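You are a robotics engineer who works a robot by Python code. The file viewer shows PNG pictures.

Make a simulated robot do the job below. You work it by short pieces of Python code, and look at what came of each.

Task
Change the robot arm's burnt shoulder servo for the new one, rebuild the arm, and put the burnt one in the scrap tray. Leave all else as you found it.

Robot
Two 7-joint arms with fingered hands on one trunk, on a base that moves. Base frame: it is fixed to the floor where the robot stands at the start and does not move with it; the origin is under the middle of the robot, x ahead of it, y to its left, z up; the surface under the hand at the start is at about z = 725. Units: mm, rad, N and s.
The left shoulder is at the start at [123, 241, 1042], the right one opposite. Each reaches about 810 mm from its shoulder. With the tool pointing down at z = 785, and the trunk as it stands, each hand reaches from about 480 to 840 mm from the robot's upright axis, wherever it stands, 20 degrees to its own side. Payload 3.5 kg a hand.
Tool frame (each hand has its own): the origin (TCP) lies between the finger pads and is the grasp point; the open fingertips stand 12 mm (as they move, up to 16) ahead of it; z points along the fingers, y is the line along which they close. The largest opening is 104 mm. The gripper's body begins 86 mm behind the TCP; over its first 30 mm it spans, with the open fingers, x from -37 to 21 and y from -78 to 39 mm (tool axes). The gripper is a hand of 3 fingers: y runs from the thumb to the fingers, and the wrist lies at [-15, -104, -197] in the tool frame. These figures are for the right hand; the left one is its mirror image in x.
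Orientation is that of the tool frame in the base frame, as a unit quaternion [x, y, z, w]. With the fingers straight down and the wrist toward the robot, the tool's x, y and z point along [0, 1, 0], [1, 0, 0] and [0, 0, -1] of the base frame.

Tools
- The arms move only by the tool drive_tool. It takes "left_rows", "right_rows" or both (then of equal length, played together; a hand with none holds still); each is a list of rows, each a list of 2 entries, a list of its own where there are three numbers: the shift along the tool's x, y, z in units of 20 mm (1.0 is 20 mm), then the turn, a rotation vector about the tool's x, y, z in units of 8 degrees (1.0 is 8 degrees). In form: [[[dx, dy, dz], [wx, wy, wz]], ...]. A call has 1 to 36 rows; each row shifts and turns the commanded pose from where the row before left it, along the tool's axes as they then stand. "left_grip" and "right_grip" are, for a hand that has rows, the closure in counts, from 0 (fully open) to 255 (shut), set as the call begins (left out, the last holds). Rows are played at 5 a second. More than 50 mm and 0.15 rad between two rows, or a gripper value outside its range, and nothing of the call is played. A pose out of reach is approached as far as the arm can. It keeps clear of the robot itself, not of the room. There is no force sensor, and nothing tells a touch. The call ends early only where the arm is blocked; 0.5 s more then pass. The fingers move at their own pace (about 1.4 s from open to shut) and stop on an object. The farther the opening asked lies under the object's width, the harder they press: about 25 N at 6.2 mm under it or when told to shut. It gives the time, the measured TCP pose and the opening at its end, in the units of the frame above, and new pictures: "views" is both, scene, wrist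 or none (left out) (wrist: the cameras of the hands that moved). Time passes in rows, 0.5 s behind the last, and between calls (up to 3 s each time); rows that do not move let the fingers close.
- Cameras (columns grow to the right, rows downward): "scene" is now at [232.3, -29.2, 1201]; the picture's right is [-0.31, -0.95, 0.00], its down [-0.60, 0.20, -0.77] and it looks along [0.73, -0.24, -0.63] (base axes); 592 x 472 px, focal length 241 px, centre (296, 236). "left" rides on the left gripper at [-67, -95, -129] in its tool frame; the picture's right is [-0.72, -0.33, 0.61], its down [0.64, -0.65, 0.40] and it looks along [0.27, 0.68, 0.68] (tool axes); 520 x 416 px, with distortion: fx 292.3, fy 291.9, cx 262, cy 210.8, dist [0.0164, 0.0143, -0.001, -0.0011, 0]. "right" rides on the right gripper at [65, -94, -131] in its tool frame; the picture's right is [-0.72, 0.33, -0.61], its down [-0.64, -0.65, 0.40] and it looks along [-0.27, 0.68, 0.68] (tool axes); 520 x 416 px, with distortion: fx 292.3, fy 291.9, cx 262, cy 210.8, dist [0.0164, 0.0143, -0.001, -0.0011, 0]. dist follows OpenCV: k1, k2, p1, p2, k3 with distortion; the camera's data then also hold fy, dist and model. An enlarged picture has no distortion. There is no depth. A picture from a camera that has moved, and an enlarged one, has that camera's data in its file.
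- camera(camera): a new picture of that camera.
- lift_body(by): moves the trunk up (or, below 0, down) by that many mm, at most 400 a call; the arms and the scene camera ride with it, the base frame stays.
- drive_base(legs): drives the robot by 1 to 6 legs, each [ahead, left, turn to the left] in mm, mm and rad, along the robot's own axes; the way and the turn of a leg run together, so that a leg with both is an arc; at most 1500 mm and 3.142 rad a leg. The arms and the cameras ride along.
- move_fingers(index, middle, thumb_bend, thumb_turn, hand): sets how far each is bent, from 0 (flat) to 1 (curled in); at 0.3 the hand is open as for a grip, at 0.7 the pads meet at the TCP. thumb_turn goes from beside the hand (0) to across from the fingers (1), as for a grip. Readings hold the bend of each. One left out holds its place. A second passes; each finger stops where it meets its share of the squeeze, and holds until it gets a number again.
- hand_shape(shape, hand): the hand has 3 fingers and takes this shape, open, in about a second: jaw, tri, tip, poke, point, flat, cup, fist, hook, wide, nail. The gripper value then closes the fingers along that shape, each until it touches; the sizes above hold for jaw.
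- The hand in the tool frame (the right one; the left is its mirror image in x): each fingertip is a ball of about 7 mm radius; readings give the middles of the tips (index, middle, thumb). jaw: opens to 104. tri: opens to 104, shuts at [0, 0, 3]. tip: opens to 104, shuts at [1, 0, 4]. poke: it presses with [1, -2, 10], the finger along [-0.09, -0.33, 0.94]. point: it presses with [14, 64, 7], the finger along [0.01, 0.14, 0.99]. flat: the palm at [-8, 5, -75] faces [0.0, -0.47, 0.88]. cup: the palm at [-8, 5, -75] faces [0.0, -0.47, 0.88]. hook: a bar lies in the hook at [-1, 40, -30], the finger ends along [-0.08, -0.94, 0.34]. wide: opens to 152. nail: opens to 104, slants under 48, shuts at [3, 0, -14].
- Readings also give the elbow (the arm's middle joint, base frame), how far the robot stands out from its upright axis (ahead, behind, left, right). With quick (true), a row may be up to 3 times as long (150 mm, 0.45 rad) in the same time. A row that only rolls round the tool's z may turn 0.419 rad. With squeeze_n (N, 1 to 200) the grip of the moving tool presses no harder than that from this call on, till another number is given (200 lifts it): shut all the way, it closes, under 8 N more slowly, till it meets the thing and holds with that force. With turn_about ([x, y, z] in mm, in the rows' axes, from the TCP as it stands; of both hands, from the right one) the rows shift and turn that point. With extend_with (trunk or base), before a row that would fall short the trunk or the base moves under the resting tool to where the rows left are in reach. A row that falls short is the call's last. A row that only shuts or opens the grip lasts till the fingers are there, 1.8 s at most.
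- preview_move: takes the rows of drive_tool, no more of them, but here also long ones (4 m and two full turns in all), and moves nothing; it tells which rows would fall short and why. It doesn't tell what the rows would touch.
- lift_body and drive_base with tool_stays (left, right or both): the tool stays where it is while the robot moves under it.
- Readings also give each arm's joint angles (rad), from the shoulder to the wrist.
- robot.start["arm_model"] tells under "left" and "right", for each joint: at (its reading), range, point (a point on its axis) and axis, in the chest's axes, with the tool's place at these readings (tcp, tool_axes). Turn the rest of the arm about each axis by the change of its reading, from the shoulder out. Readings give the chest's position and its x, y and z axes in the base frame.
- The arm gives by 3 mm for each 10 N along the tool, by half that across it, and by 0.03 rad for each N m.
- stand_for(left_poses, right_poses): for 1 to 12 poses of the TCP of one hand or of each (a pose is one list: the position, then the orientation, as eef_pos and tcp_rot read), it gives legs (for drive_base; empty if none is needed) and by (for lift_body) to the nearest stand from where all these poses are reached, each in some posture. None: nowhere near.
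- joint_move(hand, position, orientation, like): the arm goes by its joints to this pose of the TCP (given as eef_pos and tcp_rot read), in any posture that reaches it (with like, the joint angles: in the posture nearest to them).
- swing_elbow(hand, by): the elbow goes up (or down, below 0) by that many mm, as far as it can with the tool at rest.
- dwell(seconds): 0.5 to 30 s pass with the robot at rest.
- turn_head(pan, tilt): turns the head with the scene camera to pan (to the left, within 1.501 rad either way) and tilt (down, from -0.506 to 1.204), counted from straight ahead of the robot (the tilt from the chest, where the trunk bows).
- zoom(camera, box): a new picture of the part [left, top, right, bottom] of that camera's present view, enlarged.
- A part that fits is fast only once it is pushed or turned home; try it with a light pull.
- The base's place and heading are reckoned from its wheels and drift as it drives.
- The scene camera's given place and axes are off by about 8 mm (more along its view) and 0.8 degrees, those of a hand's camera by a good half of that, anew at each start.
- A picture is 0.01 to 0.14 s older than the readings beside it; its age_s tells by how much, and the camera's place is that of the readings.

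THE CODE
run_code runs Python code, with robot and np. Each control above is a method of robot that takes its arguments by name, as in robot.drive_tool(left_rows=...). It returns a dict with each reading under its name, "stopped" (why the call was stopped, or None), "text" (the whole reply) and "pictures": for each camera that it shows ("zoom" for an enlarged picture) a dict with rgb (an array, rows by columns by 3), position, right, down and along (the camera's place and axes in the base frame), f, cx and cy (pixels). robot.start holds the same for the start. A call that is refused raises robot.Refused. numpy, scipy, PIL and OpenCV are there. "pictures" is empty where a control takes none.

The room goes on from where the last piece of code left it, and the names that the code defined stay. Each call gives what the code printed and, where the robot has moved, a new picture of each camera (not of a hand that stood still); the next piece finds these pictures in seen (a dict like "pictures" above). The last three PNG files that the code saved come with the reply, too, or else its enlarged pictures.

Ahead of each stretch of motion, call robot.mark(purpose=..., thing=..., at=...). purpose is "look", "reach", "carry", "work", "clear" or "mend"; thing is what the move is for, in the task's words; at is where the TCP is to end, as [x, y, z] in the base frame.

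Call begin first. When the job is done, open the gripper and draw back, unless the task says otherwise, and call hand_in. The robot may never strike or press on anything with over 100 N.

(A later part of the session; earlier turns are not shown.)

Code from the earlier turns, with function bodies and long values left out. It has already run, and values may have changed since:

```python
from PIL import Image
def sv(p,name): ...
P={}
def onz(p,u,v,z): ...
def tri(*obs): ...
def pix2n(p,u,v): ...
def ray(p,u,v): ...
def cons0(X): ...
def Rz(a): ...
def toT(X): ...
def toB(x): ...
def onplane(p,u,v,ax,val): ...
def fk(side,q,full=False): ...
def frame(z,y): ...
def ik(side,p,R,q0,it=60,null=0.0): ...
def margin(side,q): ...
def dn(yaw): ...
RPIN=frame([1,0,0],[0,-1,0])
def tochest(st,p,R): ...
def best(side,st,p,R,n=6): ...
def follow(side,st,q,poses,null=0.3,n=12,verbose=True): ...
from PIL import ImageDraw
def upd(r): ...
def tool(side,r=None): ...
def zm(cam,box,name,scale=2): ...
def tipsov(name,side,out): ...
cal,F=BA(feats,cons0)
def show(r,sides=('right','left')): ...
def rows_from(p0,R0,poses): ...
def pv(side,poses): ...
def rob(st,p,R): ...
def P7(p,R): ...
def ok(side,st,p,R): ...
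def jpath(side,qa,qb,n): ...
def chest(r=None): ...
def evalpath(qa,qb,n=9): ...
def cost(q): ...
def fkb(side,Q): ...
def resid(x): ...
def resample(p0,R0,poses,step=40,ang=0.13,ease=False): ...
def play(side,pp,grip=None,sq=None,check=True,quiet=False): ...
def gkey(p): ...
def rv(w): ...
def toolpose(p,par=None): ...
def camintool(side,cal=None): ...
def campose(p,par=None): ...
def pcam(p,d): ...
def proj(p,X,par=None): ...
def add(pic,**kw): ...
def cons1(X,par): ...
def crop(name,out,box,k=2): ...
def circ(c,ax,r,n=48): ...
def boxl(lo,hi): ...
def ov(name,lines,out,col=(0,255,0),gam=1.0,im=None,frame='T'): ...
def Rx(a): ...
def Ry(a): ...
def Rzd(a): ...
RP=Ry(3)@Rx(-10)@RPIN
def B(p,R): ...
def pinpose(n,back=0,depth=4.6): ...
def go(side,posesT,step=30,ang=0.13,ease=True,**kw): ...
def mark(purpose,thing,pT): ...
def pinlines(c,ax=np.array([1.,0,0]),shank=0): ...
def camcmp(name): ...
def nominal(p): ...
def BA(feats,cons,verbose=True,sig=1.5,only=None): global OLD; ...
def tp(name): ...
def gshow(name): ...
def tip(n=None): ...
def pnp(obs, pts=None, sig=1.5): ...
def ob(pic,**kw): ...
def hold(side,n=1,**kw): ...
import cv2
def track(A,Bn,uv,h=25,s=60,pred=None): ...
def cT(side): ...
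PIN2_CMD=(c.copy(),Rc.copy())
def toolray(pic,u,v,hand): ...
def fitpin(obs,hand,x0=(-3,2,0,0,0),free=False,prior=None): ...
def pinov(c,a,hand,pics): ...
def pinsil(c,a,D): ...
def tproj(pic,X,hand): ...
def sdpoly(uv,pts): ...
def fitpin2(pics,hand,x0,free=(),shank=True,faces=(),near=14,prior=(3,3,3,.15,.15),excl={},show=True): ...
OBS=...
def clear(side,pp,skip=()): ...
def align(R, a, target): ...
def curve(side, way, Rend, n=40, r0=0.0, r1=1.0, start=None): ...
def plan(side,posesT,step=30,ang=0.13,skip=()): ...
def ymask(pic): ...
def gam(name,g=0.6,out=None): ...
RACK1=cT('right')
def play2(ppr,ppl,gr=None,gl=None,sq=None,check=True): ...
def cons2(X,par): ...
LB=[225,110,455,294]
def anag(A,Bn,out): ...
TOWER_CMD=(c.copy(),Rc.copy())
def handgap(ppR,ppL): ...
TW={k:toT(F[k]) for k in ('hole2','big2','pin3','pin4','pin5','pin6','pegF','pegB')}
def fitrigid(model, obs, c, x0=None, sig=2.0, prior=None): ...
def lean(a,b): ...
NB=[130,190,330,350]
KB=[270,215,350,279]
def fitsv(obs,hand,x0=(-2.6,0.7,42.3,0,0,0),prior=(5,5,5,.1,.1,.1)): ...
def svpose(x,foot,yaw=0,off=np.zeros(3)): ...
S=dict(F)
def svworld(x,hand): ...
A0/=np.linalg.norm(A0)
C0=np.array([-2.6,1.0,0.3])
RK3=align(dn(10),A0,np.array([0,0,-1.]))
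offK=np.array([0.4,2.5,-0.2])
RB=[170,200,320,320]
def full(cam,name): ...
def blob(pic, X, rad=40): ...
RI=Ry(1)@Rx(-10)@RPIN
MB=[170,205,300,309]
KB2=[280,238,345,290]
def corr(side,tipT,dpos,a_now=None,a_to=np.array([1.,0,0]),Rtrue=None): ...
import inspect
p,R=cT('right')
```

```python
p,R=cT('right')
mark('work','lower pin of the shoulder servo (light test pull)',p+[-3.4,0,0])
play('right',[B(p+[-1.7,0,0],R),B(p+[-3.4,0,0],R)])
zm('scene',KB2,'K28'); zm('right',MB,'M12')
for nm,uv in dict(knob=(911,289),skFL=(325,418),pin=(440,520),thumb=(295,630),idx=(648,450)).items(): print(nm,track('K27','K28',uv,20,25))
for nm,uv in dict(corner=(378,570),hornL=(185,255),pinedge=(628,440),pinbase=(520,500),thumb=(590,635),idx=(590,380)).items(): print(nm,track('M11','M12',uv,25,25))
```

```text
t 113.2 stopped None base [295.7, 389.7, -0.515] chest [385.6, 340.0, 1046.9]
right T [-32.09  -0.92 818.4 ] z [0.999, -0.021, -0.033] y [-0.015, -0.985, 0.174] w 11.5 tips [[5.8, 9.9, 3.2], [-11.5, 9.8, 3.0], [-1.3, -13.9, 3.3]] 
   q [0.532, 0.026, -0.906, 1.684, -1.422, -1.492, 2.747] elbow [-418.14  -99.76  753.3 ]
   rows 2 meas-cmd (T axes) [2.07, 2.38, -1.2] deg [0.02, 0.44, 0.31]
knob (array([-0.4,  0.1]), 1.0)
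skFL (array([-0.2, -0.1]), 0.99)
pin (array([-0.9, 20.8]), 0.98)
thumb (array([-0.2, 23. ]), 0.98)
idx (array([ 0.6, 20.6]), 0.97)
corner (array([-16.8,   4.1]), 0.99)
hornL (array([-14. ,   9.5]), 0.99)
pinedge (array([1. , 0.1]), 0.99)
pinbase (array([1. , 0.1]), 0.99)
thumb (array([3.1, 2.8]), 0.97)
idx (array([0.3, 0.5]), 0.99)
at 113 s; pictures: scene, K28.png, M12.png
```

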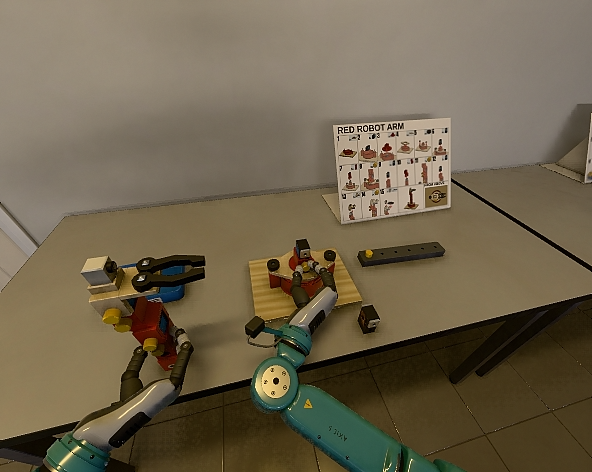

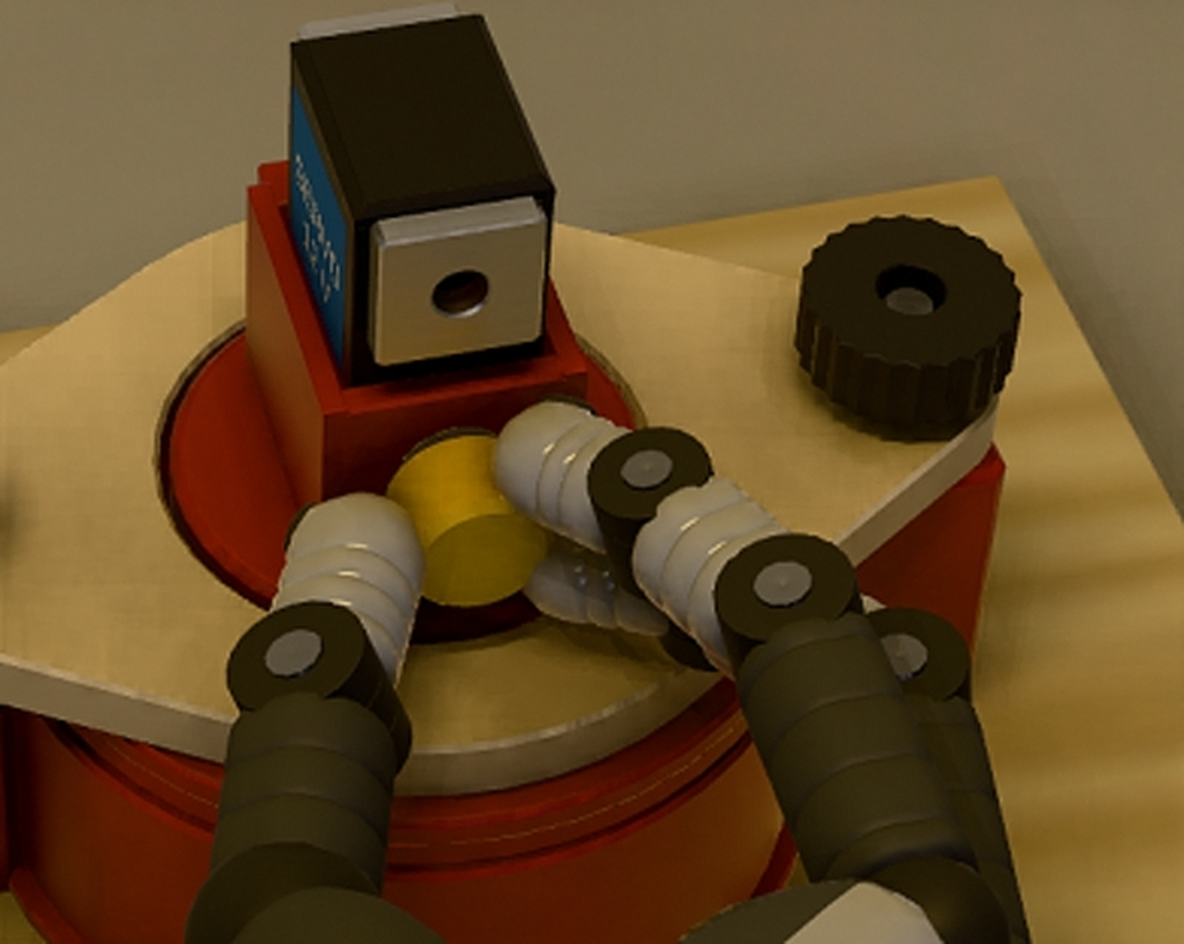

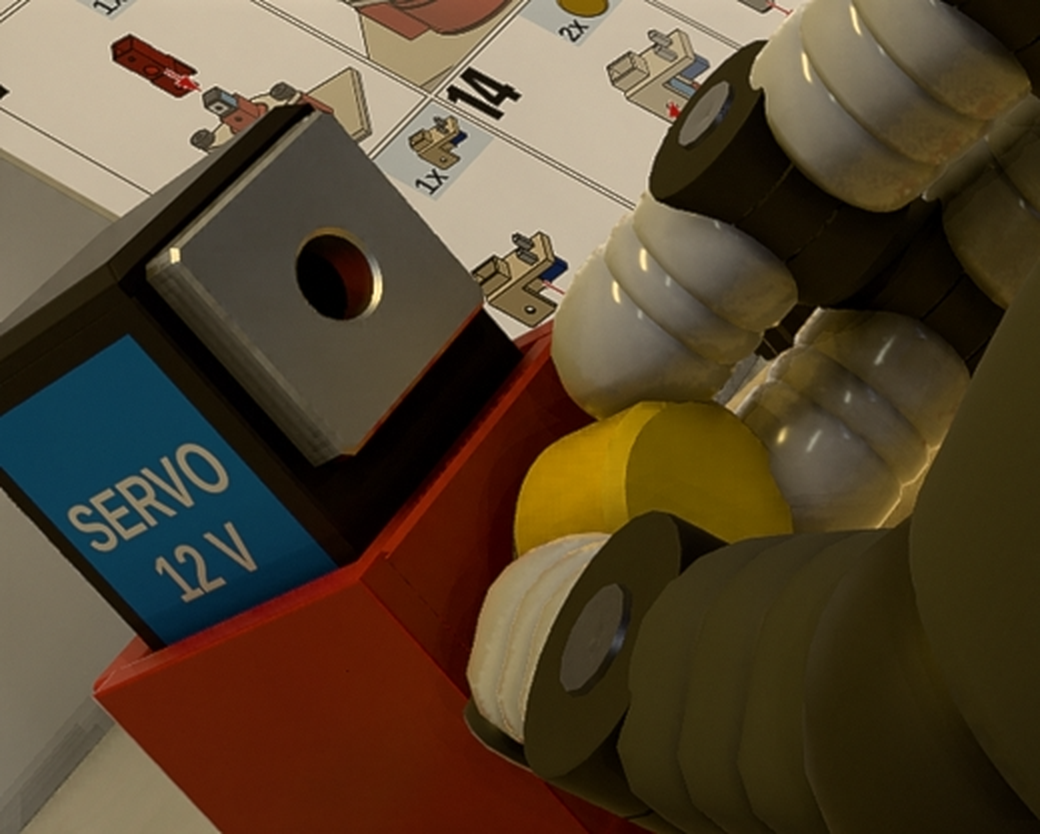

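```python
for n,p in P.items():
    r=p['r']
    try: print(n,p['cam'],r['t'],p['im'].size,'f',round(p['f']),'R',toT(np.array(r['right_eef_pos'])).round(1),r['right_gripper_width'],'L',toT(np.array(r['left_eef_pos'])).round(0))
    except Exception as e: print(n,e)
```

```text
.3  900.7] 33.9 L [ -68.  317. 1213.]
W0 scene 20.8 (888, 708) f 701 R [-114.3   -8.3  900.7] 33.9 L [ -68.  317. 1213.]
H4 right 22.5 (1040, 834) f 847 R [-56.3   1.7 846.7] 32.3 L [ -67.  318. 1213.]
G5 scene 22.5 (1184, 944) f 1578 R [-56.3   1.7 846.7] 32.3 L [ -67.  318. 1213.]
H5 right 22.5 (1040, 834) f 683 R [-56.3   1.7 846.7] 32.3 L [ -67.  318. 1213.]
H6 right 23.8 (1040, 834) f 1015 R [-34.5   1.7 846.3] 32.3 L [ -67.  318. 1213.]
G6 scene 23.8 (1184, 944) f 1775 R [-34.5   1.7 846.3] 32.3 L [ -67.  318. 1213.]
H7 right 25.3 (1040, 834) f 1015 R [-34.6   1.9 845.9] 16.9 L [ -67.  318. 1213.]
G7 scene 25.3 (1184, 944) f 1775 R [-34.6   1.9 845.9] 16.9 L [ -67.  318. 1213.]
G8 scene 25.3 (1184, 944) f 1183 R [-34.6   1.9 845.9] 16.9 L [ -67.  318. 1213.]
H8 right 27.6 (1040, 834) f 1016 R [-64.5   2.9 846. ] 14.8 L [ -67.  318. 1213.]
G9 scene 27.6 (1184, 944) f 1775 R [-64.5   2.9 846. ] 14.8 L [ -67.  318. 1213.]
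J0 right 32.1 (1040, 834) f 848 R [  33.7 -187.   782.2] 13.9 L [ -67.  318. 1213.]
K0 scene 32.1 (1184, 944) f 1578 R [  33.7 -187.   782.2] 13.9 L [ -67.  318. 1213.]
J1 right 32.1 (1040, 834) f 670 R [  33.7 -187.   782.2] 13.9 L [ -67.  318. 1213.]
J2 right 32.1 (1040, 834) f 1051 R [  33.7 -187.   782.2] 13.9 L [ -67.  318. 1213.]
J3 right 32.1 (1040, 834) f 1901 R [  33.7 -187.   782.2] 13.9 L [ -67.  318. 1213.]
K1 scene 32.1 (1184, 944) f 3550 R [  33.7 -187.   782.2] 13.9 L [ -67.  318. 1213.]
J4 right 34.0 (1040, 834) f 1384 R [  33.3 -190.7  762.1] 14.0 L [ -67.  318. 1213.]
K2 scene 34.0 (888, 708) f 2582 R [  33.3 -190.7  762.1] 14.0 L [ -67.  318. 1213.]
Jf right 34.0 (520, 416) f 292 R [  33.3 -190.7  762.1] 14.0 L [ -67.  318. 1213.]
L0 left 38.2 (1040, 834) f 510 R [  34.4 -188.4  810.7] 30.8 L [-53.   1. 906.]
K3 scene 38.2 (1184, 944) f 1183 R [  34.4 -188.4  810.7] 30.8 L [-53.   1. 906.]
L1 left 39.8 (1040, 834) f 664 R [  34.3 -188.6  811.2] 30.8 L [ -3.   0. 906.]
K4 scene 39.8 (1184, 944) f 1092 R [  34.3 -188.6  811.2] 30.8 L [ -3.   0. 906.]
L2 left 41.5 (1040, 834) f 664 R [  34.6 -188.6  810.7] 30.8 L [ -3.  -0. 905.]
K5 scene 41.5 (1184, 944) f 1092 R [  34.6 -188.6  810.7] 30.8 L [ -3.  -0. 905.]
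L3 left 44.1 (1040, 834) f 664 R [  34.5 -188.5  810.5] 30.8 L [ -2.  -1. 948.]
K6 scene 44.1 (592, 472) f 1092 R [  34.5 -188.5  810.5] 30.8 L [ -2.  -1. 948.]
H9 right 49.5 (1040, 834) f 762 R [-50.6   2.  816.1] 30.8 L [  5. 215. 948.]
K7 scene 49.5 (1184, 944) f 1775 R [-50.6   2.  816.1] 30.8 L [  5. 215. 948.]
L4 left 49.5 (1040, 834) f 664 R [-50.6   2.  816.1] 30.8 L [  5. 215. 948.]
M0 right 50.7 (1040, 834) f 1015 R [-30.5   3.  818.3] 30.8 L [  5. 215. 947.]
L5 left 50.7 (1040, 834) f 664 R [-30.5   3.  818.3] 30.8 L [  5. 215. 947.]
K8 scene 50.7 (1184, 944) f 631 R [-30.5   3.  818.3] 30.8 L [  5. 215. 947.]
L6 left 50.7 (1040, 834) f 385 R [-30.5   3.  818.3] 30.8 L [  5. 215. 947.]
M1 right 52.4 (1040, 834) f 1015 R [-30.8   2.4 818.5] 16.1 L [  5. 215. 947.]
M2 right 54.7 (1040, 834) f 1016 R [-58.9   3.5 818.8] 0.0 L [  5. 215. 947.]
K9 scene 54.7 (1184, 944) f 1775 R [-58.9   3.5 818.8] 0.0 L [  5. 215. 947.]
L7 left 54.7 (1040, 834) f 664 R [-58.9   3.5 818.8] 0.0 L [  5. 215. 947.]
K10 scene 54.7 (1184, 944) f 631 R [-58.9   3.5 818.8] 0.0 L [  5. 215. 947.]
L8 left 54.7 (1040, 834) f 385 R [-58.9   3.5 818.8] 0.0 L [  5. 215. 947.]
L9 left 58.6 (1040, 834) f 664 R [-45.8  -1.4 817.3] 30.1 L [-123.  273.  813.]
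M3 right 58.6 (1040, 834) f 1015 R [-45.8  -1.4 817.3] 30.1 L [-123.  273.  813.]
K11 scene 58.6 (1184, 944) f 1775 R [-45.8  -1.4 817.3] 30.1 L [-123.  273.  813.]
L10 left 60.0 (1040, 834) f 664 R [-31.2   0.2 817.9] 30.1 L [-122.  274.  806.]
M4 right 60.0 (1040, 834) f 1015 R [-31.2   0.2 817.9] 30.1 L [-122.  274.  806.]
M5 right 61.7 (1040, 834) f 1015 R [-31.3   0.3 817.9] 10.9 L [-122.  274.  806.]
L11 left 61.7 (780, 625) f 939 R [-31.3   0.3 817.9] 10.9 L [-122.  274.  806.]
M6 right 63.8 (1040, 834) f 1384 R [-59.7   1.9 819.2] 10.7 L [-123.  274.  804.]
K12 scene 63.8 (1184, 944) f 1775 R [-59.7   1.9 819.2] 10.7 L [-123.  274.  804.]
L12 left 63.8 (1040, 834) f 664 R [-59.7   1.9 819.2] 10.7 L [-123.  274.  804.]
J5 right 68.2 (1040, 834) f 1384 R [  32.3 -229.5  782.9] 9.1 L [-123.  274.  805.]
K13 scene 68.2 (1184, 944) f 2582 R [  32.3 -229.5  782.9] 9.1 L [-123.  274.  805.]
J6 right 68.2 (780, 625) f 388 R [  32.3 -229.5  782.9] 9.1 L [-123.  274.  805.]
K14 scene 70.0 (592, 472) f 2582 R [  33.6 -227.8  759.9] 11.0 L [-123.  274.  805.]
L13 left 70.0 (1040, 834) f 664 R [  33.6 -227.8  759.9] 11.0 L [-123.  274.  805.]
N0 right 75.1 (1040, 834) f 694 R [ -1.4   2.2 869. ] 40.6 L [-123.  274.  805.]
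K15 scene 75.1 (1184, 944) f 1775 R [ -1.4   2.2 869. ] 40.6 L [-123.  274.  805.]
L14 left 75.1 (1040, 834) f 664 R [ -1.4   2.2 869. ] 40.6 L [-123.  274.  805.]
N1 right 75.1 (520, 417) f 1284 R [ -1.4   2.2 869. ] 40.6 L [-123.  274.  805.]
Nf right 75.1 (520, 416) f 292 R [ -1.4   2.2 869. ] 40.6 L [-123.  274.  805.]
N2 right 76.4 (1040, 834) f 763 R [ -1.2  -3.7 844.9] 40.6 L [-123.  274.  805.]
K16 scene 76.4 (1184, 944) f 1775 R [ -1.2  -3.7 844.9] 40.6 L [-123.  274.  805.]
N3 right 78.0 (1040, 834) f 763 R [ -1.   -3.5 844.9] 20.4 L [-123.  274.  805.]
K17 scene 78.0 (1184, 944) f 1775 R [ -1.   -3.5 844.9] 20.4 L [-123.  274.  805.]
N4 right 80.0 (1040, 834) f 763 R [ -1.   -2.8 883.7] 20.2 L [-123.  274.  805.]
K18 scene 80.0 (1184, 944) f 1775 R [ -1.   -2.8 883.7] 20.2 L [-123.  274.  805.]
L15 left 80.0 (1040, 834) f 664 R [ -1.   -2.8 883.7] 20.2 L [-123.  274.  805.]
Nf2 right 80.0 (520, 416) f 292 R [ -1.   -2.8 883.7] 20.2 L [-123.  274.  805.]
N5 right 83.0 (520, 417) f 763 R [-142.9 -107.4  769.6] 19.3 L [-123.  274.  805.]
N6 right 87.1 (1040, 834) f 763 R [ -78.6 -218.3  793. ] 40.0 L [-123.  274.  805.]
K19 scene 87.1 (1184, 944) f 1196 R [ -78.6 -218.3  793. ] 40.0 L [-123.  274.  805.]
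N7 right 89.7 (1040, 834) f 763 R [ -79.1 -217.8  767.3] 18.0 L [-123.  274.  805.]
N8 right 93.0 (1040, 834) f 763 R [ -0.9  -2.5 876.5] 18.0 L [-123.  274.  805.]
K20 scene 93.0 (1184, 944) f 1775 R [ -0.9  -2.5 876.5] 18.0 L [-123.  274.  805.]
Nf3 right 93.0 (520, 416) f 292 R [ -0.9  -2.5 876.5] 18.0 L [-123.  274.  805.]
N9 right 94.5 (1040, 834) f 763 R [ -2.5  -2.5 863.1] 18.5 L [-123.  274.  805.]
N10 right 95.8 (1040, 834) f 763 R [ -1.8  -2.5 844.3] 16.5 L [-123.  274.  805.]
K21 scene 95.8 (1184, 944) f 1775 R [ -1.8  -2.5 844.3] 16.5 L [-123.  274.  805.]
J7 right 100.6 (1040, 834) f 1015 R [  32.5 -230.2  774.1] 29.7 L [-122.  273.  805.]
K22 scene 100.6 (592, 472) f 1775 R [  32.5 -230.2  774.1] 29.7 L [-122.  273.  805.]
L16 left 100.6 (1040, 834) f 664 R [  32.5 -230.2  774.1] 29.7 L [-122.  273.  805.]
J8 right 100.6 (1040, 834) f 388 R [  32.5 -230.2  774.1] 29.7 L [-122.  273.  805.]
J9 right 102.0 (1040, 834) f 1015 R [  34.3 -231.3  759. ] 29.7 L [-122.  273.  805.]
J10 right 103.7 (1040, 834) f 1015 R [  34.  -231.6  759.2] 12.6 L [-122.  273.  805.]
M7 right 108.7 (1040, 834) f 1172 R [-58.6   0.4 816.3] 10.5 L [-122.  273.  805.]
K23 scene 108.7 (1184, 944) f 2185 R [-58.6   0.4 816.3] 10.5 L [-122.  273.  805.]
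M8 right 109.7 (1040, 834) f 1172 R [-50.5  -2.7 819.3] 10.5 L [-122.  273.  805.]
K24 scene 109.7 (1184, 944) f 2185 R [-50.5  -2.7 819.3] 10.5 L [-122.  273.  805.]
M9 right 111.8 (1040, 834) f 1172 R [-31.2  -1.5 818.6] 11.5 L [-122.  273.  805.]
K25 scene 111.8 (1184, 944) f 2185 R [-31.2  -1.5 818.6] 11.5 L [-122.  273.  805.]
K26 scene 111.8 (1184, 944) f 2185 R [-31.2  -1.5 818.6] 11.5 L [-122.  273.  805.]
M10 right 111.8 (1040, 834) f 1172 R [-31.2  -1.5 818.6] 11.5 L [-122.  273.  805.]
K27 scene 112.5 (1184, 944) f 2185 R [-30.6  -2.1 818.4] 11.5 L [-122.  273.  805.]
M11 right 112.5 (1040, 834) f 1172 R [-30.6  -2.1 818.4] 11.5 L [-122.  273.  805.]
K28 scene 113.2 (1184, 944) f 2185 R [-32.1  -0.9 818.4] 11.5 L [-122.  273.  805.]
M12 right 113.2 (1040, 834) f 1172 R [-32.1  -0.9 818.4] 11.5 L [-122.  273.  805.]
at 113 s; pictures: none, as the robot has not moved
```

```python
def crop_at(name,XT,mm=32,out=560,g=0.7):
    p=P[name]; o,R=campose(p); d=((toB(XT)-o)@R)[2]; u,v=proj(p,toB(XT)); 
    u2,v2=proj(p,toB(XT)+R[:,0]*mm); h=np.hypot(u2-u,v2-v)
    im=Image.fromarray((255*(np.asarray(p['im'])/255.)**g).astype(np.uint8))
    im=im.transform((out,out),Image.EXTENT,(u-h,v-h,u+h,v+h),Image.BICUBIC); ImageDraw.Draw(im).text((5,5),name,fill=(255,255,255)); return im
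def sheet(ims,cols,fn):
    w,h=ims[0].size; rows=(len(ims)+cols-1)//cols; o=Image.new('RGB',(w*cols,h*rows))
    for i,m in enumerate(ims): o.paste(m,(w*(i%cols),h*(i//cols)))
    o.save(fn)
X=np.array([-22,-1,818.])
sheet([crop_at(n,X,30,500) for n in ['K7','K9','K11','K25','K27','K28']],3,'o1.png')
sheet([crop_at(n,X,30,500) for n in ['M0','M2','M3','M4','M5','M11']],3,'o2.png')
```

```text
at 113 s; pictures: o1.png, o2.png
```

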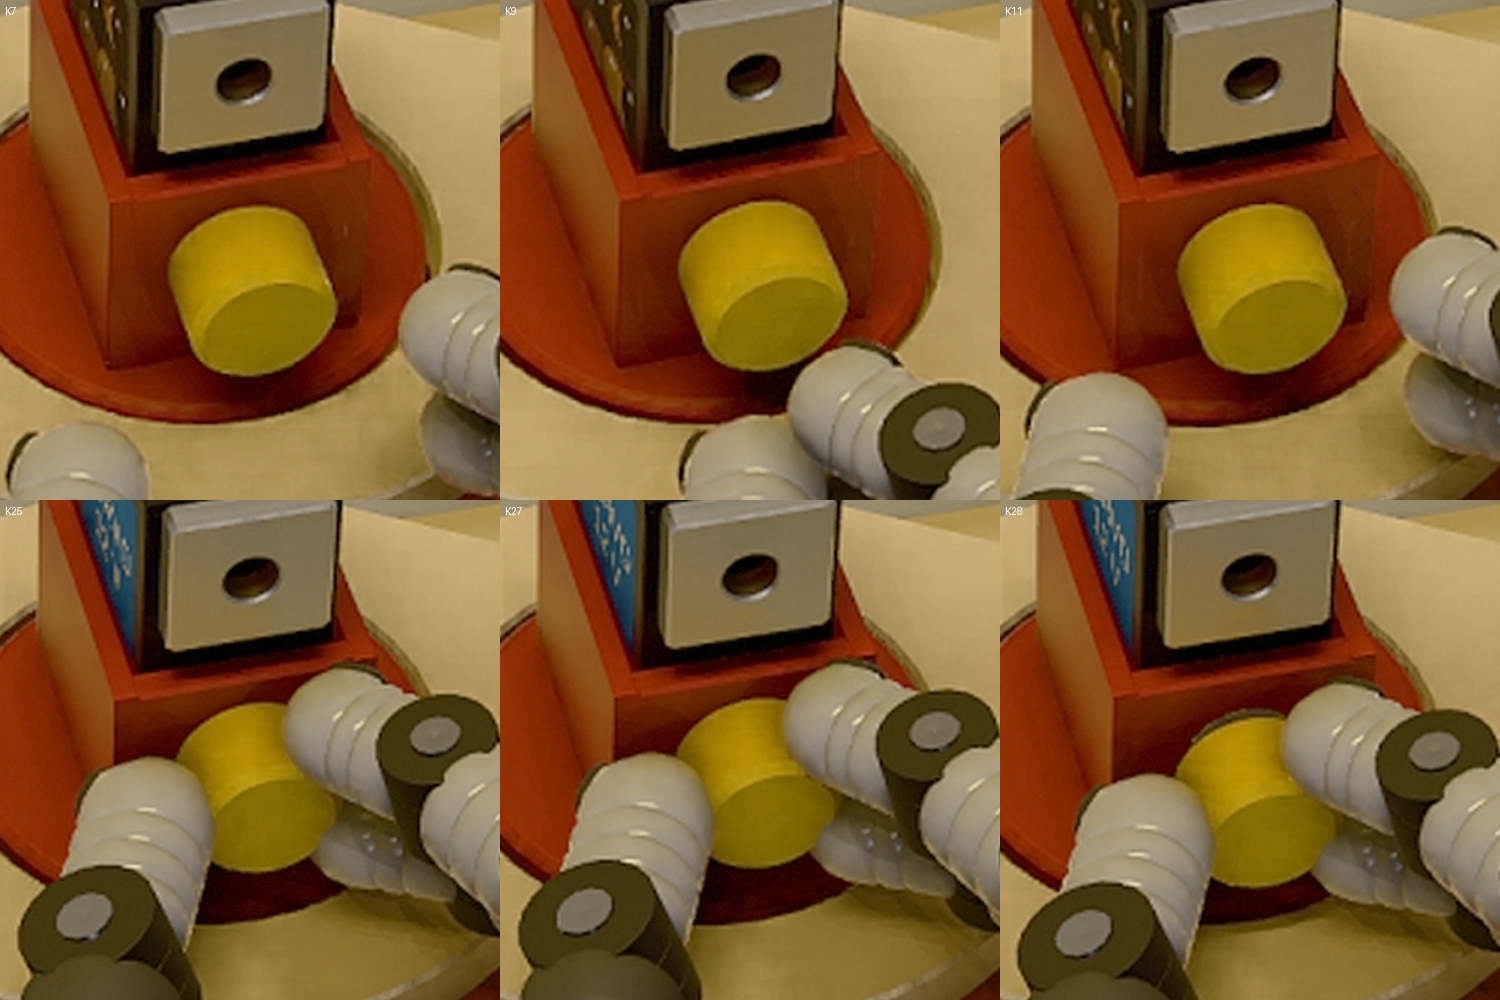

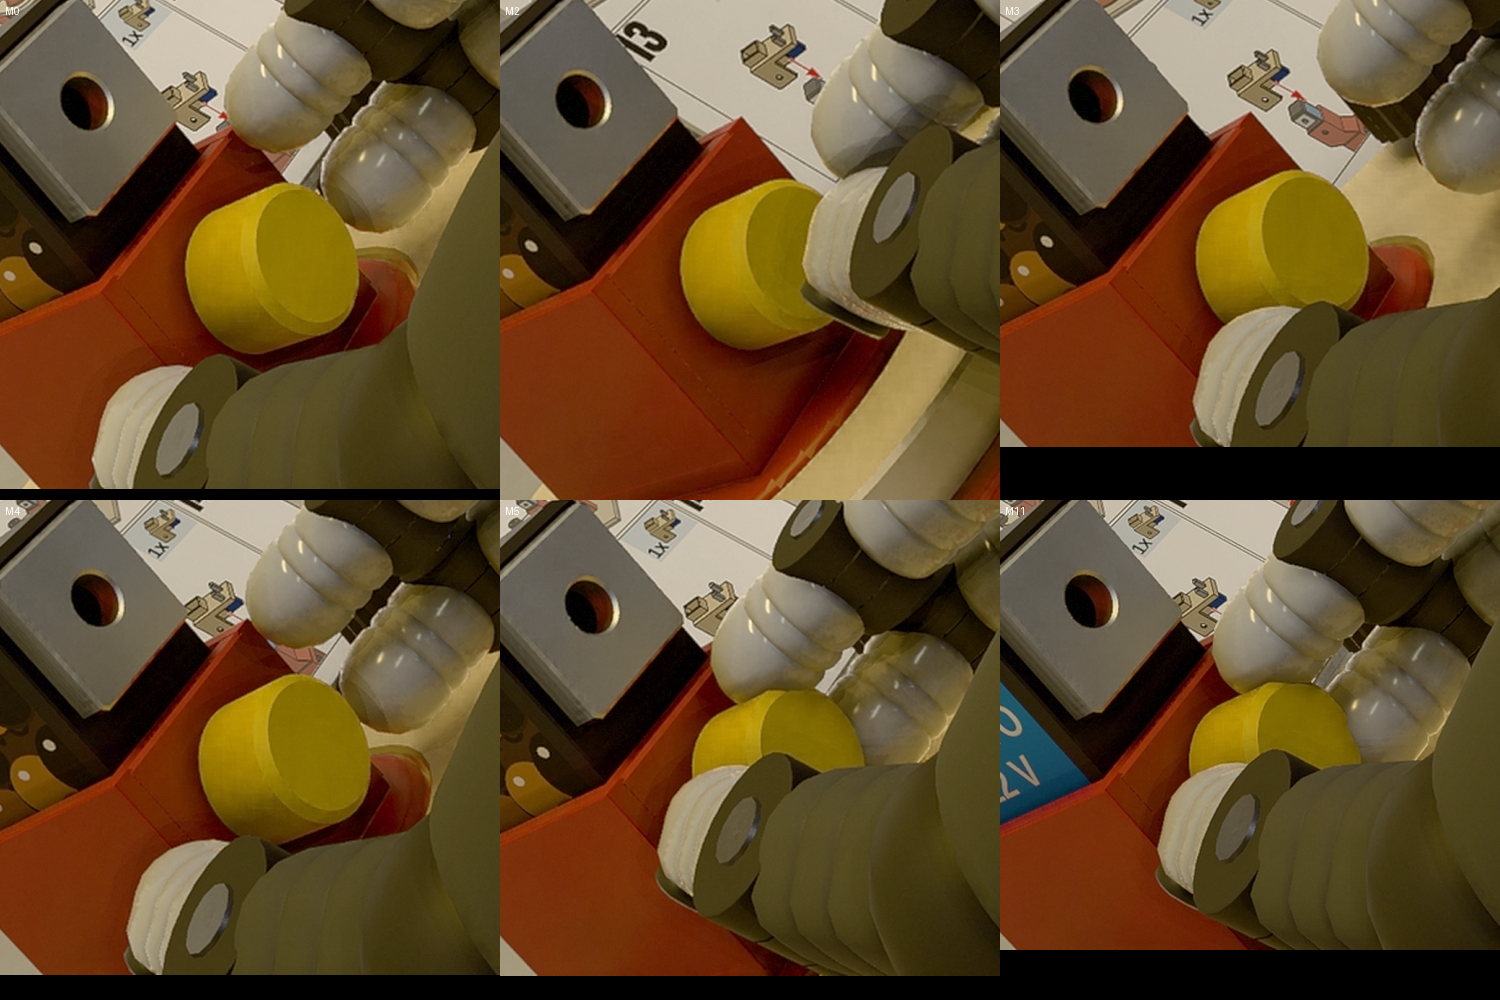

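```python
def patch(name,XT,mm,ppm=10):
    p=P[name]; o,R=campose(p); 
    # resample on a plane facing the reference camera, so that all pictures share one scale
    o0,R0=campose(P['K27']); X0=toB(XT); n=int(2*mm*ppm); g=(np.arange(n)-n/2)/ppm
    G=X0+g[None,:,None]*R0[:,0]+g[:,None,None]*R0[:,1]; uv=proj(p,G.reshape(-1,3)).reshape(n,n,2).astype(np.float32)
    return cv2.remap(np.asarray(p['im']),uv[...,0],uv[...,1],cv2.INTER_CUBIC)
def pshift(a,b,XT,mm=4,s=3,ppm=10):
    A=patch(a,XT,mm,ppm).astype(np.float32); Bq=patch(b,XT,mm+s,ppm).astype(np.float32)
    m=cv2.matchTemplate(Bq,A,cv2.TM_CCOEFF_NORMED); j,i=np.unravel_index(m.argmax(),m.shape)
    return np.array([i-s*ppm,j-s*ppm])/ppm,round(float(m.max()),2)
kR=toT(S['knobR']); sk=toT(S['skFLt']); skB=toT(S['skBLt'])
for n in ['G6','G7','G9','K7','K9','K11','K12','K15','K16','K17','K18','K20','K21','K23','K24','K25','K27','K28']:
    a,qa=pshift('K27',n,kR,7); b,qb=pshift('K27',n,sk,4); c,qc=pshift('K27',n,skB,4)
    print(n,P[n]['r']['t'],'knob',a,qa,'skFL-knob',(b-a).round(2),qb,'skBL-knob',(c-a).round(2),qc)
print(toT(campose(P['K27'])[0]))
```

```text
G6 23.8 knob [-0.2 -0.3] 0.44 skFL-knob [0.7 0.8] 0.63 skBL-knob [-0.6  0.6] 0.77
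G7 25.3 knob [-0.3 -0.1] 0.97 skFL-knob [0.8 2.2] 0.35 skBL-knob [-0.2  0.9] 0.76
G9 27.6 knob [-0.4 -0.3] 0.97 skFL-knob [0.  1.1] 0.77 skBL-knob [-0.7  1. ] 0.77
K7 49.5 knob [-0.3 -0.2] 0.98 skFL-knob [-0.3  1. ] 0.93 skBL-knob [-0.8  0.8] 0.99
K9 54.7 knob [-0.3 -0.2] 0.98 skFL-knob [0.9 0.6] 0.95 skBL-knob [-0.4  0.7] 0.99
K11 58.6 knob [-0.5  0.2] 0.98 skFL-knob [1.  0.6] 0.94 skBL-knob [-0.3  0.7] 0.99
K12 63.8 knob [-0.2 -0.1] 0.98 skFL-knob [0.2 0.8] 0.93 skBL-knob [0.  0.6] 0.99
K15 75.1 knob [-0.4 -0.2] 0.96 skFL-knob [0.2 0.9] 0.63 skBL-knob [0.1 0.8] 0.84
K16 76.4 knob [-0.2 -0.1] 0.93 skFL-knob [0.3 0.8] 0.46 skBL-knob [ 3.2 -2.9] 0.49
K17 78.0 knob [-0.2 -0.1] 0.95 skFL-knob [0.4 0.8] 0.52 skBL-knob [1.5 0.1] 0.69
K18 80.0 knob [-0.5 -0.3] 0.97 skFL-knob [0.4 0.7] 0.74 skBL-knob [0.3 0.6] 0.95
K20 93.0 knob [-0.4 -0.2] 0.96 skFL-knob [0.4 0.7] 0.72 skBL-knob [0.3 0.7] 0.93
K21 95.8 knob [-0.3 -0.1] 0.95 skFL-knob [0.4 0.7] 0.51 skBL-knob [3.1 0.8] 0.7
K23 108.7 knob [-0.1 -0.1] 0.99 skFL-knob [0.2 0.6] 0.94 skBL-knob [0.2 0.5] 0.99
K24 109.7 knob [-0.2 -0.2] 0.99 skFL-knob [0.2 0.6] 0.95 skBL-knob [0.2 0.5] 0.99
K25 111.8 knob [-0.1 -0.1] 0.99 skFL-knob [0.1 0.5] 0.99 skBL-knob [0.1 0.5] 0.99
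K27 112.5 knob [0. 0.] 1.0 skFL-knob [0. 0.] 1.0 skBL-knob [0. 0.] 1.0
K28 113.2 knob [-0.1 -0.1] 0.99 skFL-knob [0.  0.1] 0.99 skBL-knob [0.  0.1] 1.0
[-366.73  105.65 1198.81]
at 113 s; pictures: none, as the robot has not moved
```

```python
p,R=cT('right'); print(p)
def at(u): return B(np.array([u,p[1],p[2]]),R)
mark('work','lower pin of the shoulder servo (press home)',[-26.5,p[1],p[2]])
play('right',[at(u) for u in (-31.8,-29.8,-28,-26.5)])
zm('right',MB,'M13'); zm('scene',KB2,'K29')
for nm,uv in dict(knob=(911,289),board=(990,182),skFL=(325,418),pin=(440,520),thumb=(295,630),idx=(648,450)).items(): print(nm,track('K27','K29',uv,20,35))
for nm,uv in dict(corner=(378,570),hornL=(185,255),pinedge=(628,440),pinbase=(520,500),thumb=(590,635),idx=(590,380)).items(): print(nm,track('M11','M13',uv,25,35))
```

```text
[-34.16  -3.3  819.6 ]
t 114.3 stopped None base [295.6, 389.8, -0.515] chest [385.9, 340.8, 1046.7]
right T [-28.49  -1.58 818.4 ] z [0.999, -0.022, -0.033] y [-0.016, -0.985, 0.172] w 11.5 tips [[4.9, 9.0, 3.8], [-11.5, 9.8, 3.0], [-0.7, -14.8, 1.1]] 
   q [0.543, 0.021, -0.899, 1.669, -1.417, -1.485, 2.752] elbow [-413.85  -98.8   754.2 ]
   rows 4 meas-cmd (T axes) [-1.99, 1.71, -1.2] deg [0.1, 0.45, 0.23]
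knob (array([-2.3, -0.7]), 0.99)
board (array([-1.8,  0.1]), 0.99)
skFL (array([-2.9, -7.5]), 0.99)
pin (array([-5.3, -5.1]), 0.96)
thumb (array([-5.9, -7.9]), 0.97)
idx (array([-16.9, -10.6]), 0.96)
corner (array([ 4.5, -5.1]), 0.99)
hornL (array([ 2.7, -4.1]), 0.98)
pinedge (array([ 4.7, -1.5]), 0.98)
pinbase (array([ 5.2, -1.6]), 1.0)
thumb (array([4.1, 5. ]), 0.98)
idx (array([-10.2,   4.5]), 0.99)
at 114 s; pictures: scene, right, M13.png, K29.png
```

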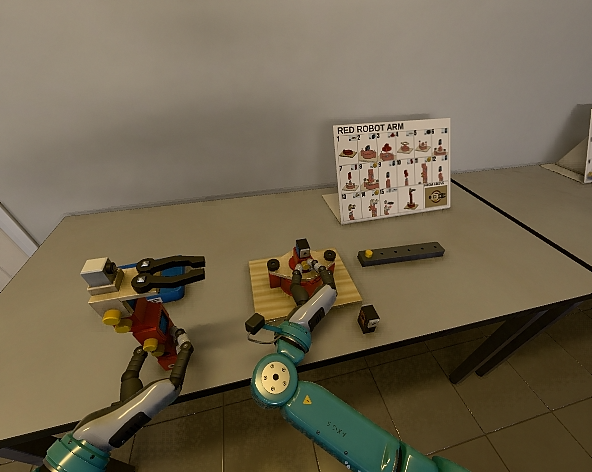

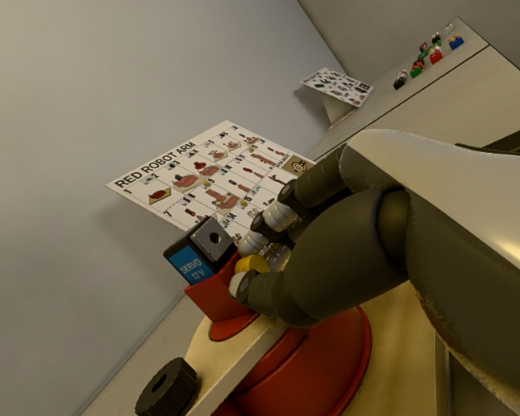

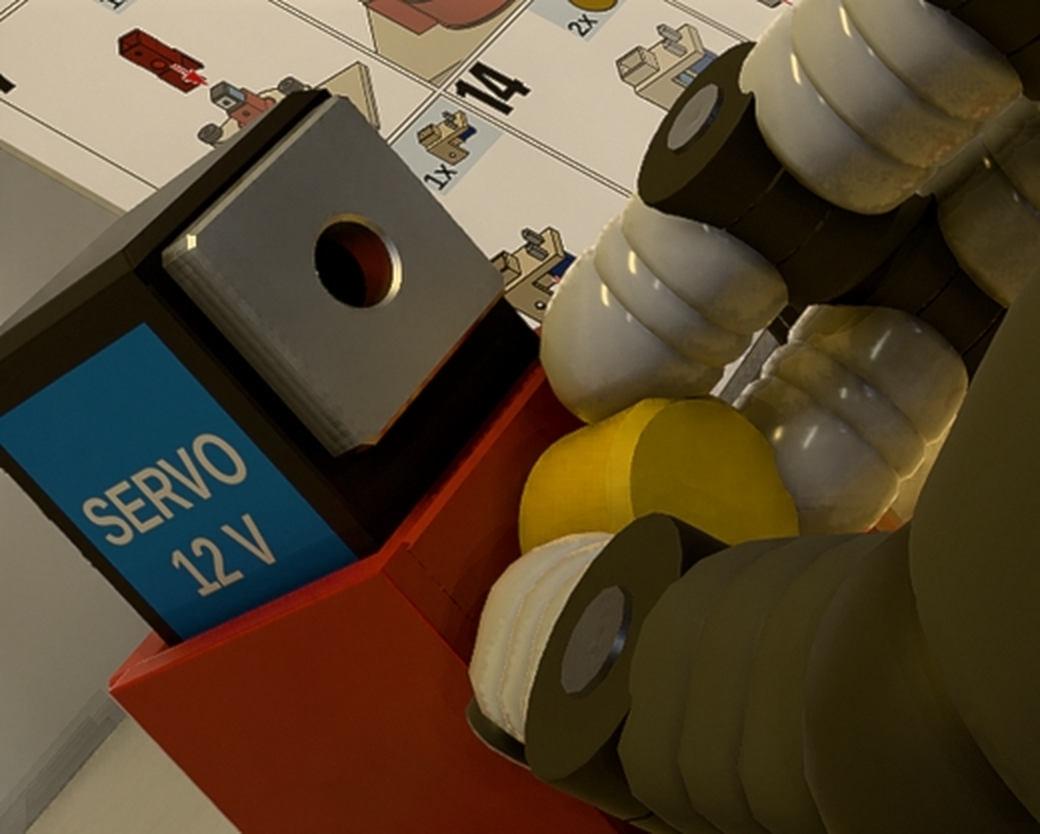

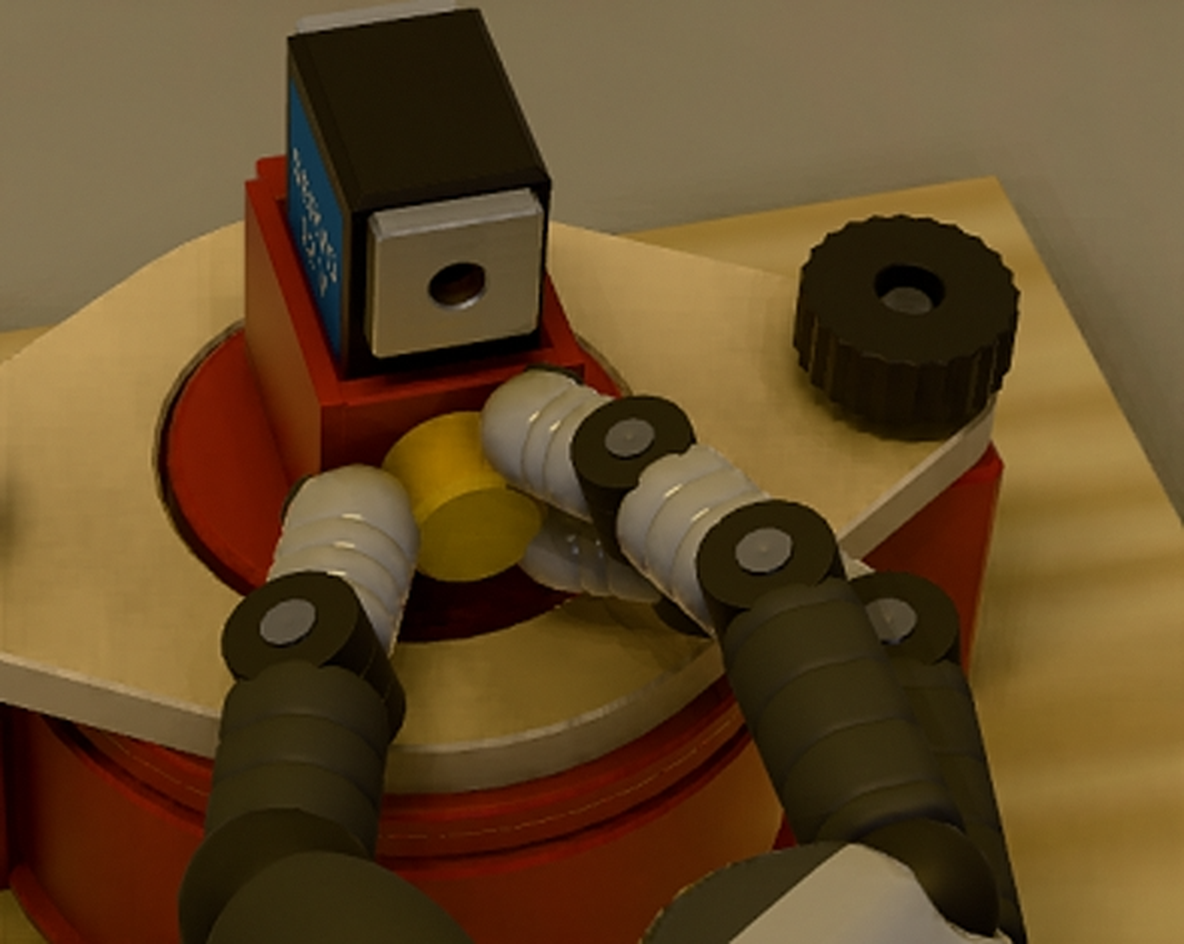

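```python
mark('work','lower pin of the shoulder servo (light test pull)',[-32.0,p[1],p[2]])
play('right',[at(u) for u in (-28.5,-30.3,-32.0)])
zm('right',MB,'M14'); zm('scene',KB2,'K30')
for nm,uv in dict(knob=(911,289),board=(990,182),skFL=(325,418),pin=(440,520),thumb=(295,630),idx=(648,450)).items(): print(nm,track('K27','K30',uv,20,35))
for nm,uv in dict(corner=(378,570),hornL=(185,255),pinedge=(628,440),pinbase=(520,500),thumb=(590,635),idx=(590,380)).items(): print(nm,track('M11','M14',uv,25,35))
```

```text
t 115.4 stopped None base [295.8, 389.7, -0.514] chest [386.4, 339.2, 1046.5]
right T [-30.    -2.38 818.7 ] z [0.999, -0.023, -0.034] y [-0.016, -0.984, 0.175] w 11.6 tips [[6.3, 10.1, 4.1], [-10.5, 10.9, 4.0], [-0.7, -14.8, 1.1]] 
   q [0.538, 0.024, -0.899, 1.679, -1.421, -1.487, 2.751] elbow [-416.07 -101.89  755.1 ]
   rows 3 meas-cmd (T axes) [2.0, 0.92, -0.9] deg [-0.08, 0.49, 0.21]
knob (array([0.3, 0.2]), 0.99)
board (array([0.5, 0.2]), 0.99)
skFL (array([4.3, 3. ]), 0.98)
pin (array([3.3, 5.1]), 0.97)
thumb (array([3.1, 7.1]), 0.93)
idx (array([-6. ,  2.7]), 0.98)
corner (array([ 1. , -1.8]), 0.99)
hornL (array([ 0.8, -1.6]), 0.99)
pinedge (array([1. , 0.9]), 0.99)
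pinbase (array([0.2, 2.2]), 1.0)
thumb (array([4.9, 7.1]), 0.98)
idx (array([-8.6,  3.6]), 0.99)
at 115 s; pictures: scene, M14.png, K30.png
```

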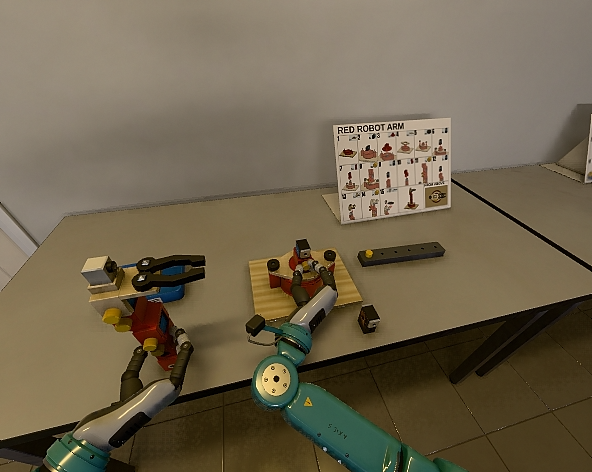

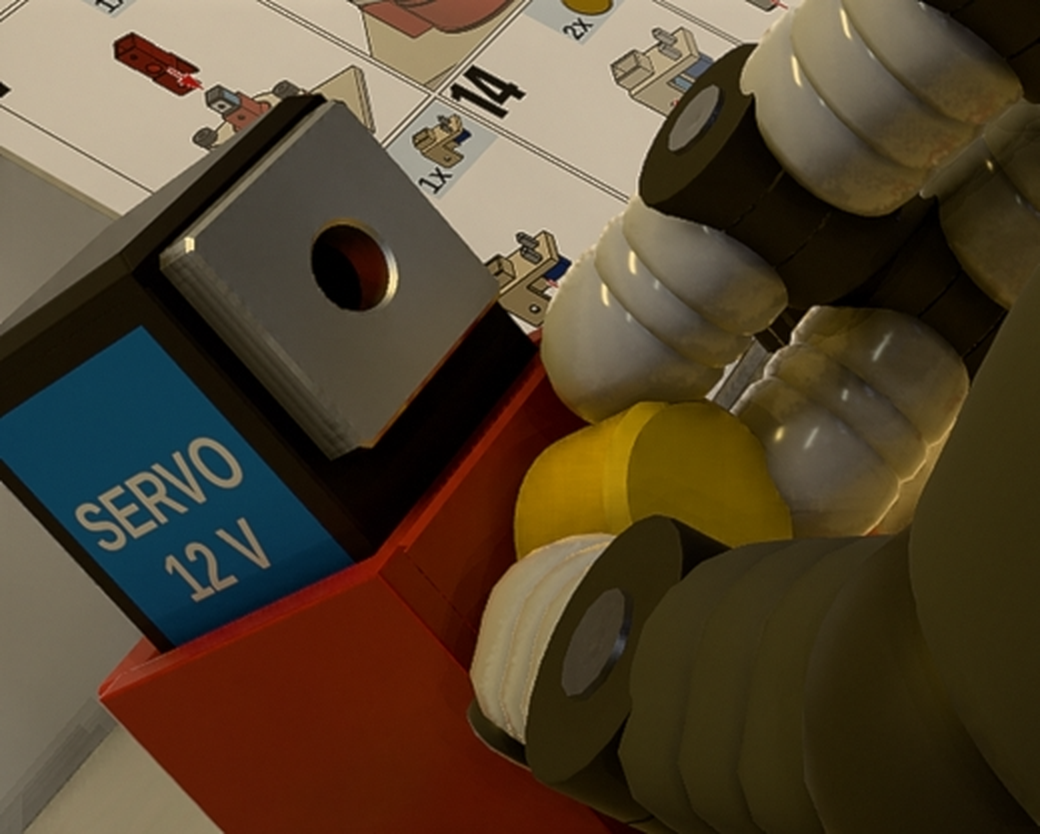

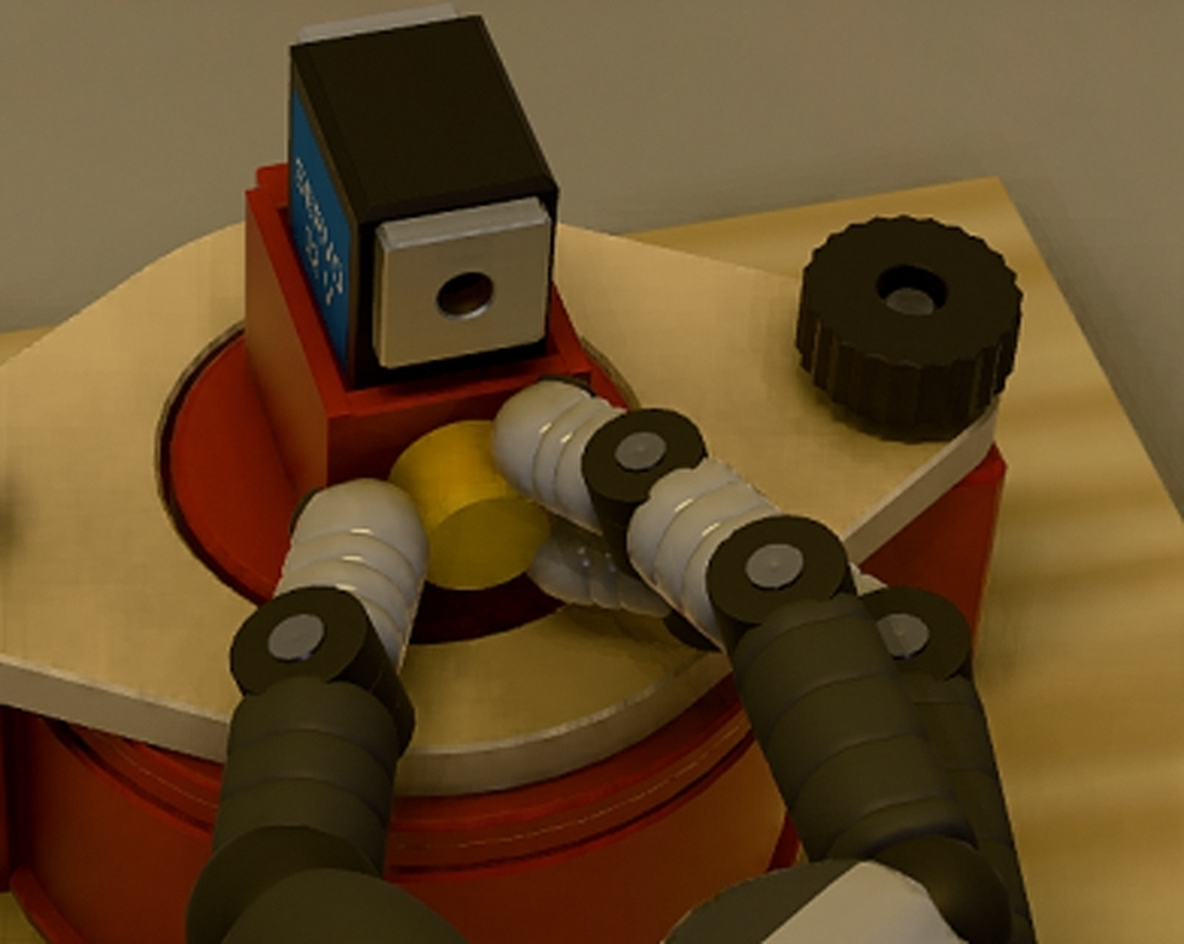

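```python
play('right',[at(-33.3)])
zm('right',MB,'M15'); zm('scene',KB2,'K31')
for nm,uv in dict(knob=(911,289),board=(990,182),skFL=(325,418),pin=(440,520),thumb=(295,630),idx=(648,450)).items(): print(nm,track('K30','K31',uv,20,35))
for nm,uv in dict(corner=(378,570),hornL=(185,255),pinedge=(628,440),pinbase=(520,500),thumb=(590,635),idx=(590,380)).items(): print(nm,track('M14','M15',uv,25,35))
```

```text
t 116.0 stopped None base [295.7, 389.7, -0.514] chest [386.4, 339.2, 1046.5]
right T [-31.8   -1.33 818.4 ] z [0.999, -0.022, -0.029] y [-0.016, -0.984, 0.177] w 11.6 tips [[6.3, 10.1, 4.1], [-11.0, 10.2, 3.0], [-0.8, -15.1, 2.1]] 
   q [0.534, 0.026, -0.901, 1.682, -1.422, -1.487, 2.749] elbow [-415.42 -100.17  753.6 ]
   rows 1 meas-cmd (T axes) [1.5, 1.97, -1.2] deg [-0.19, 0.22, 0.25]
knob (array([ 0.2, -0.1]), 1.0)
board (array([ 0.1, -0.3]), 0.99)
skFL (array([0.8, 4.3]), 0.99)
pin (array([-0.5,  6.1]), 0.98)
thumb (array([0.1, 6.8]), 0.99)
idx (array([5.4, 7. ]), 0.98)
corner (array([-1.1,  1.1]), 0.99)
hornL (array([-0.2,  1.1]), 0.99)
pinedge (array([-1.1,  1.7]), 0.99)
pinbase (array([-1.2,  1.5]), 1.0)
thumb (array([-0.2,  1.6]), 0.99)
idx (array([ 3.4, -0.6]), 1.0)
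at 116 s; pictures: scene, M15.png, K31.png
```

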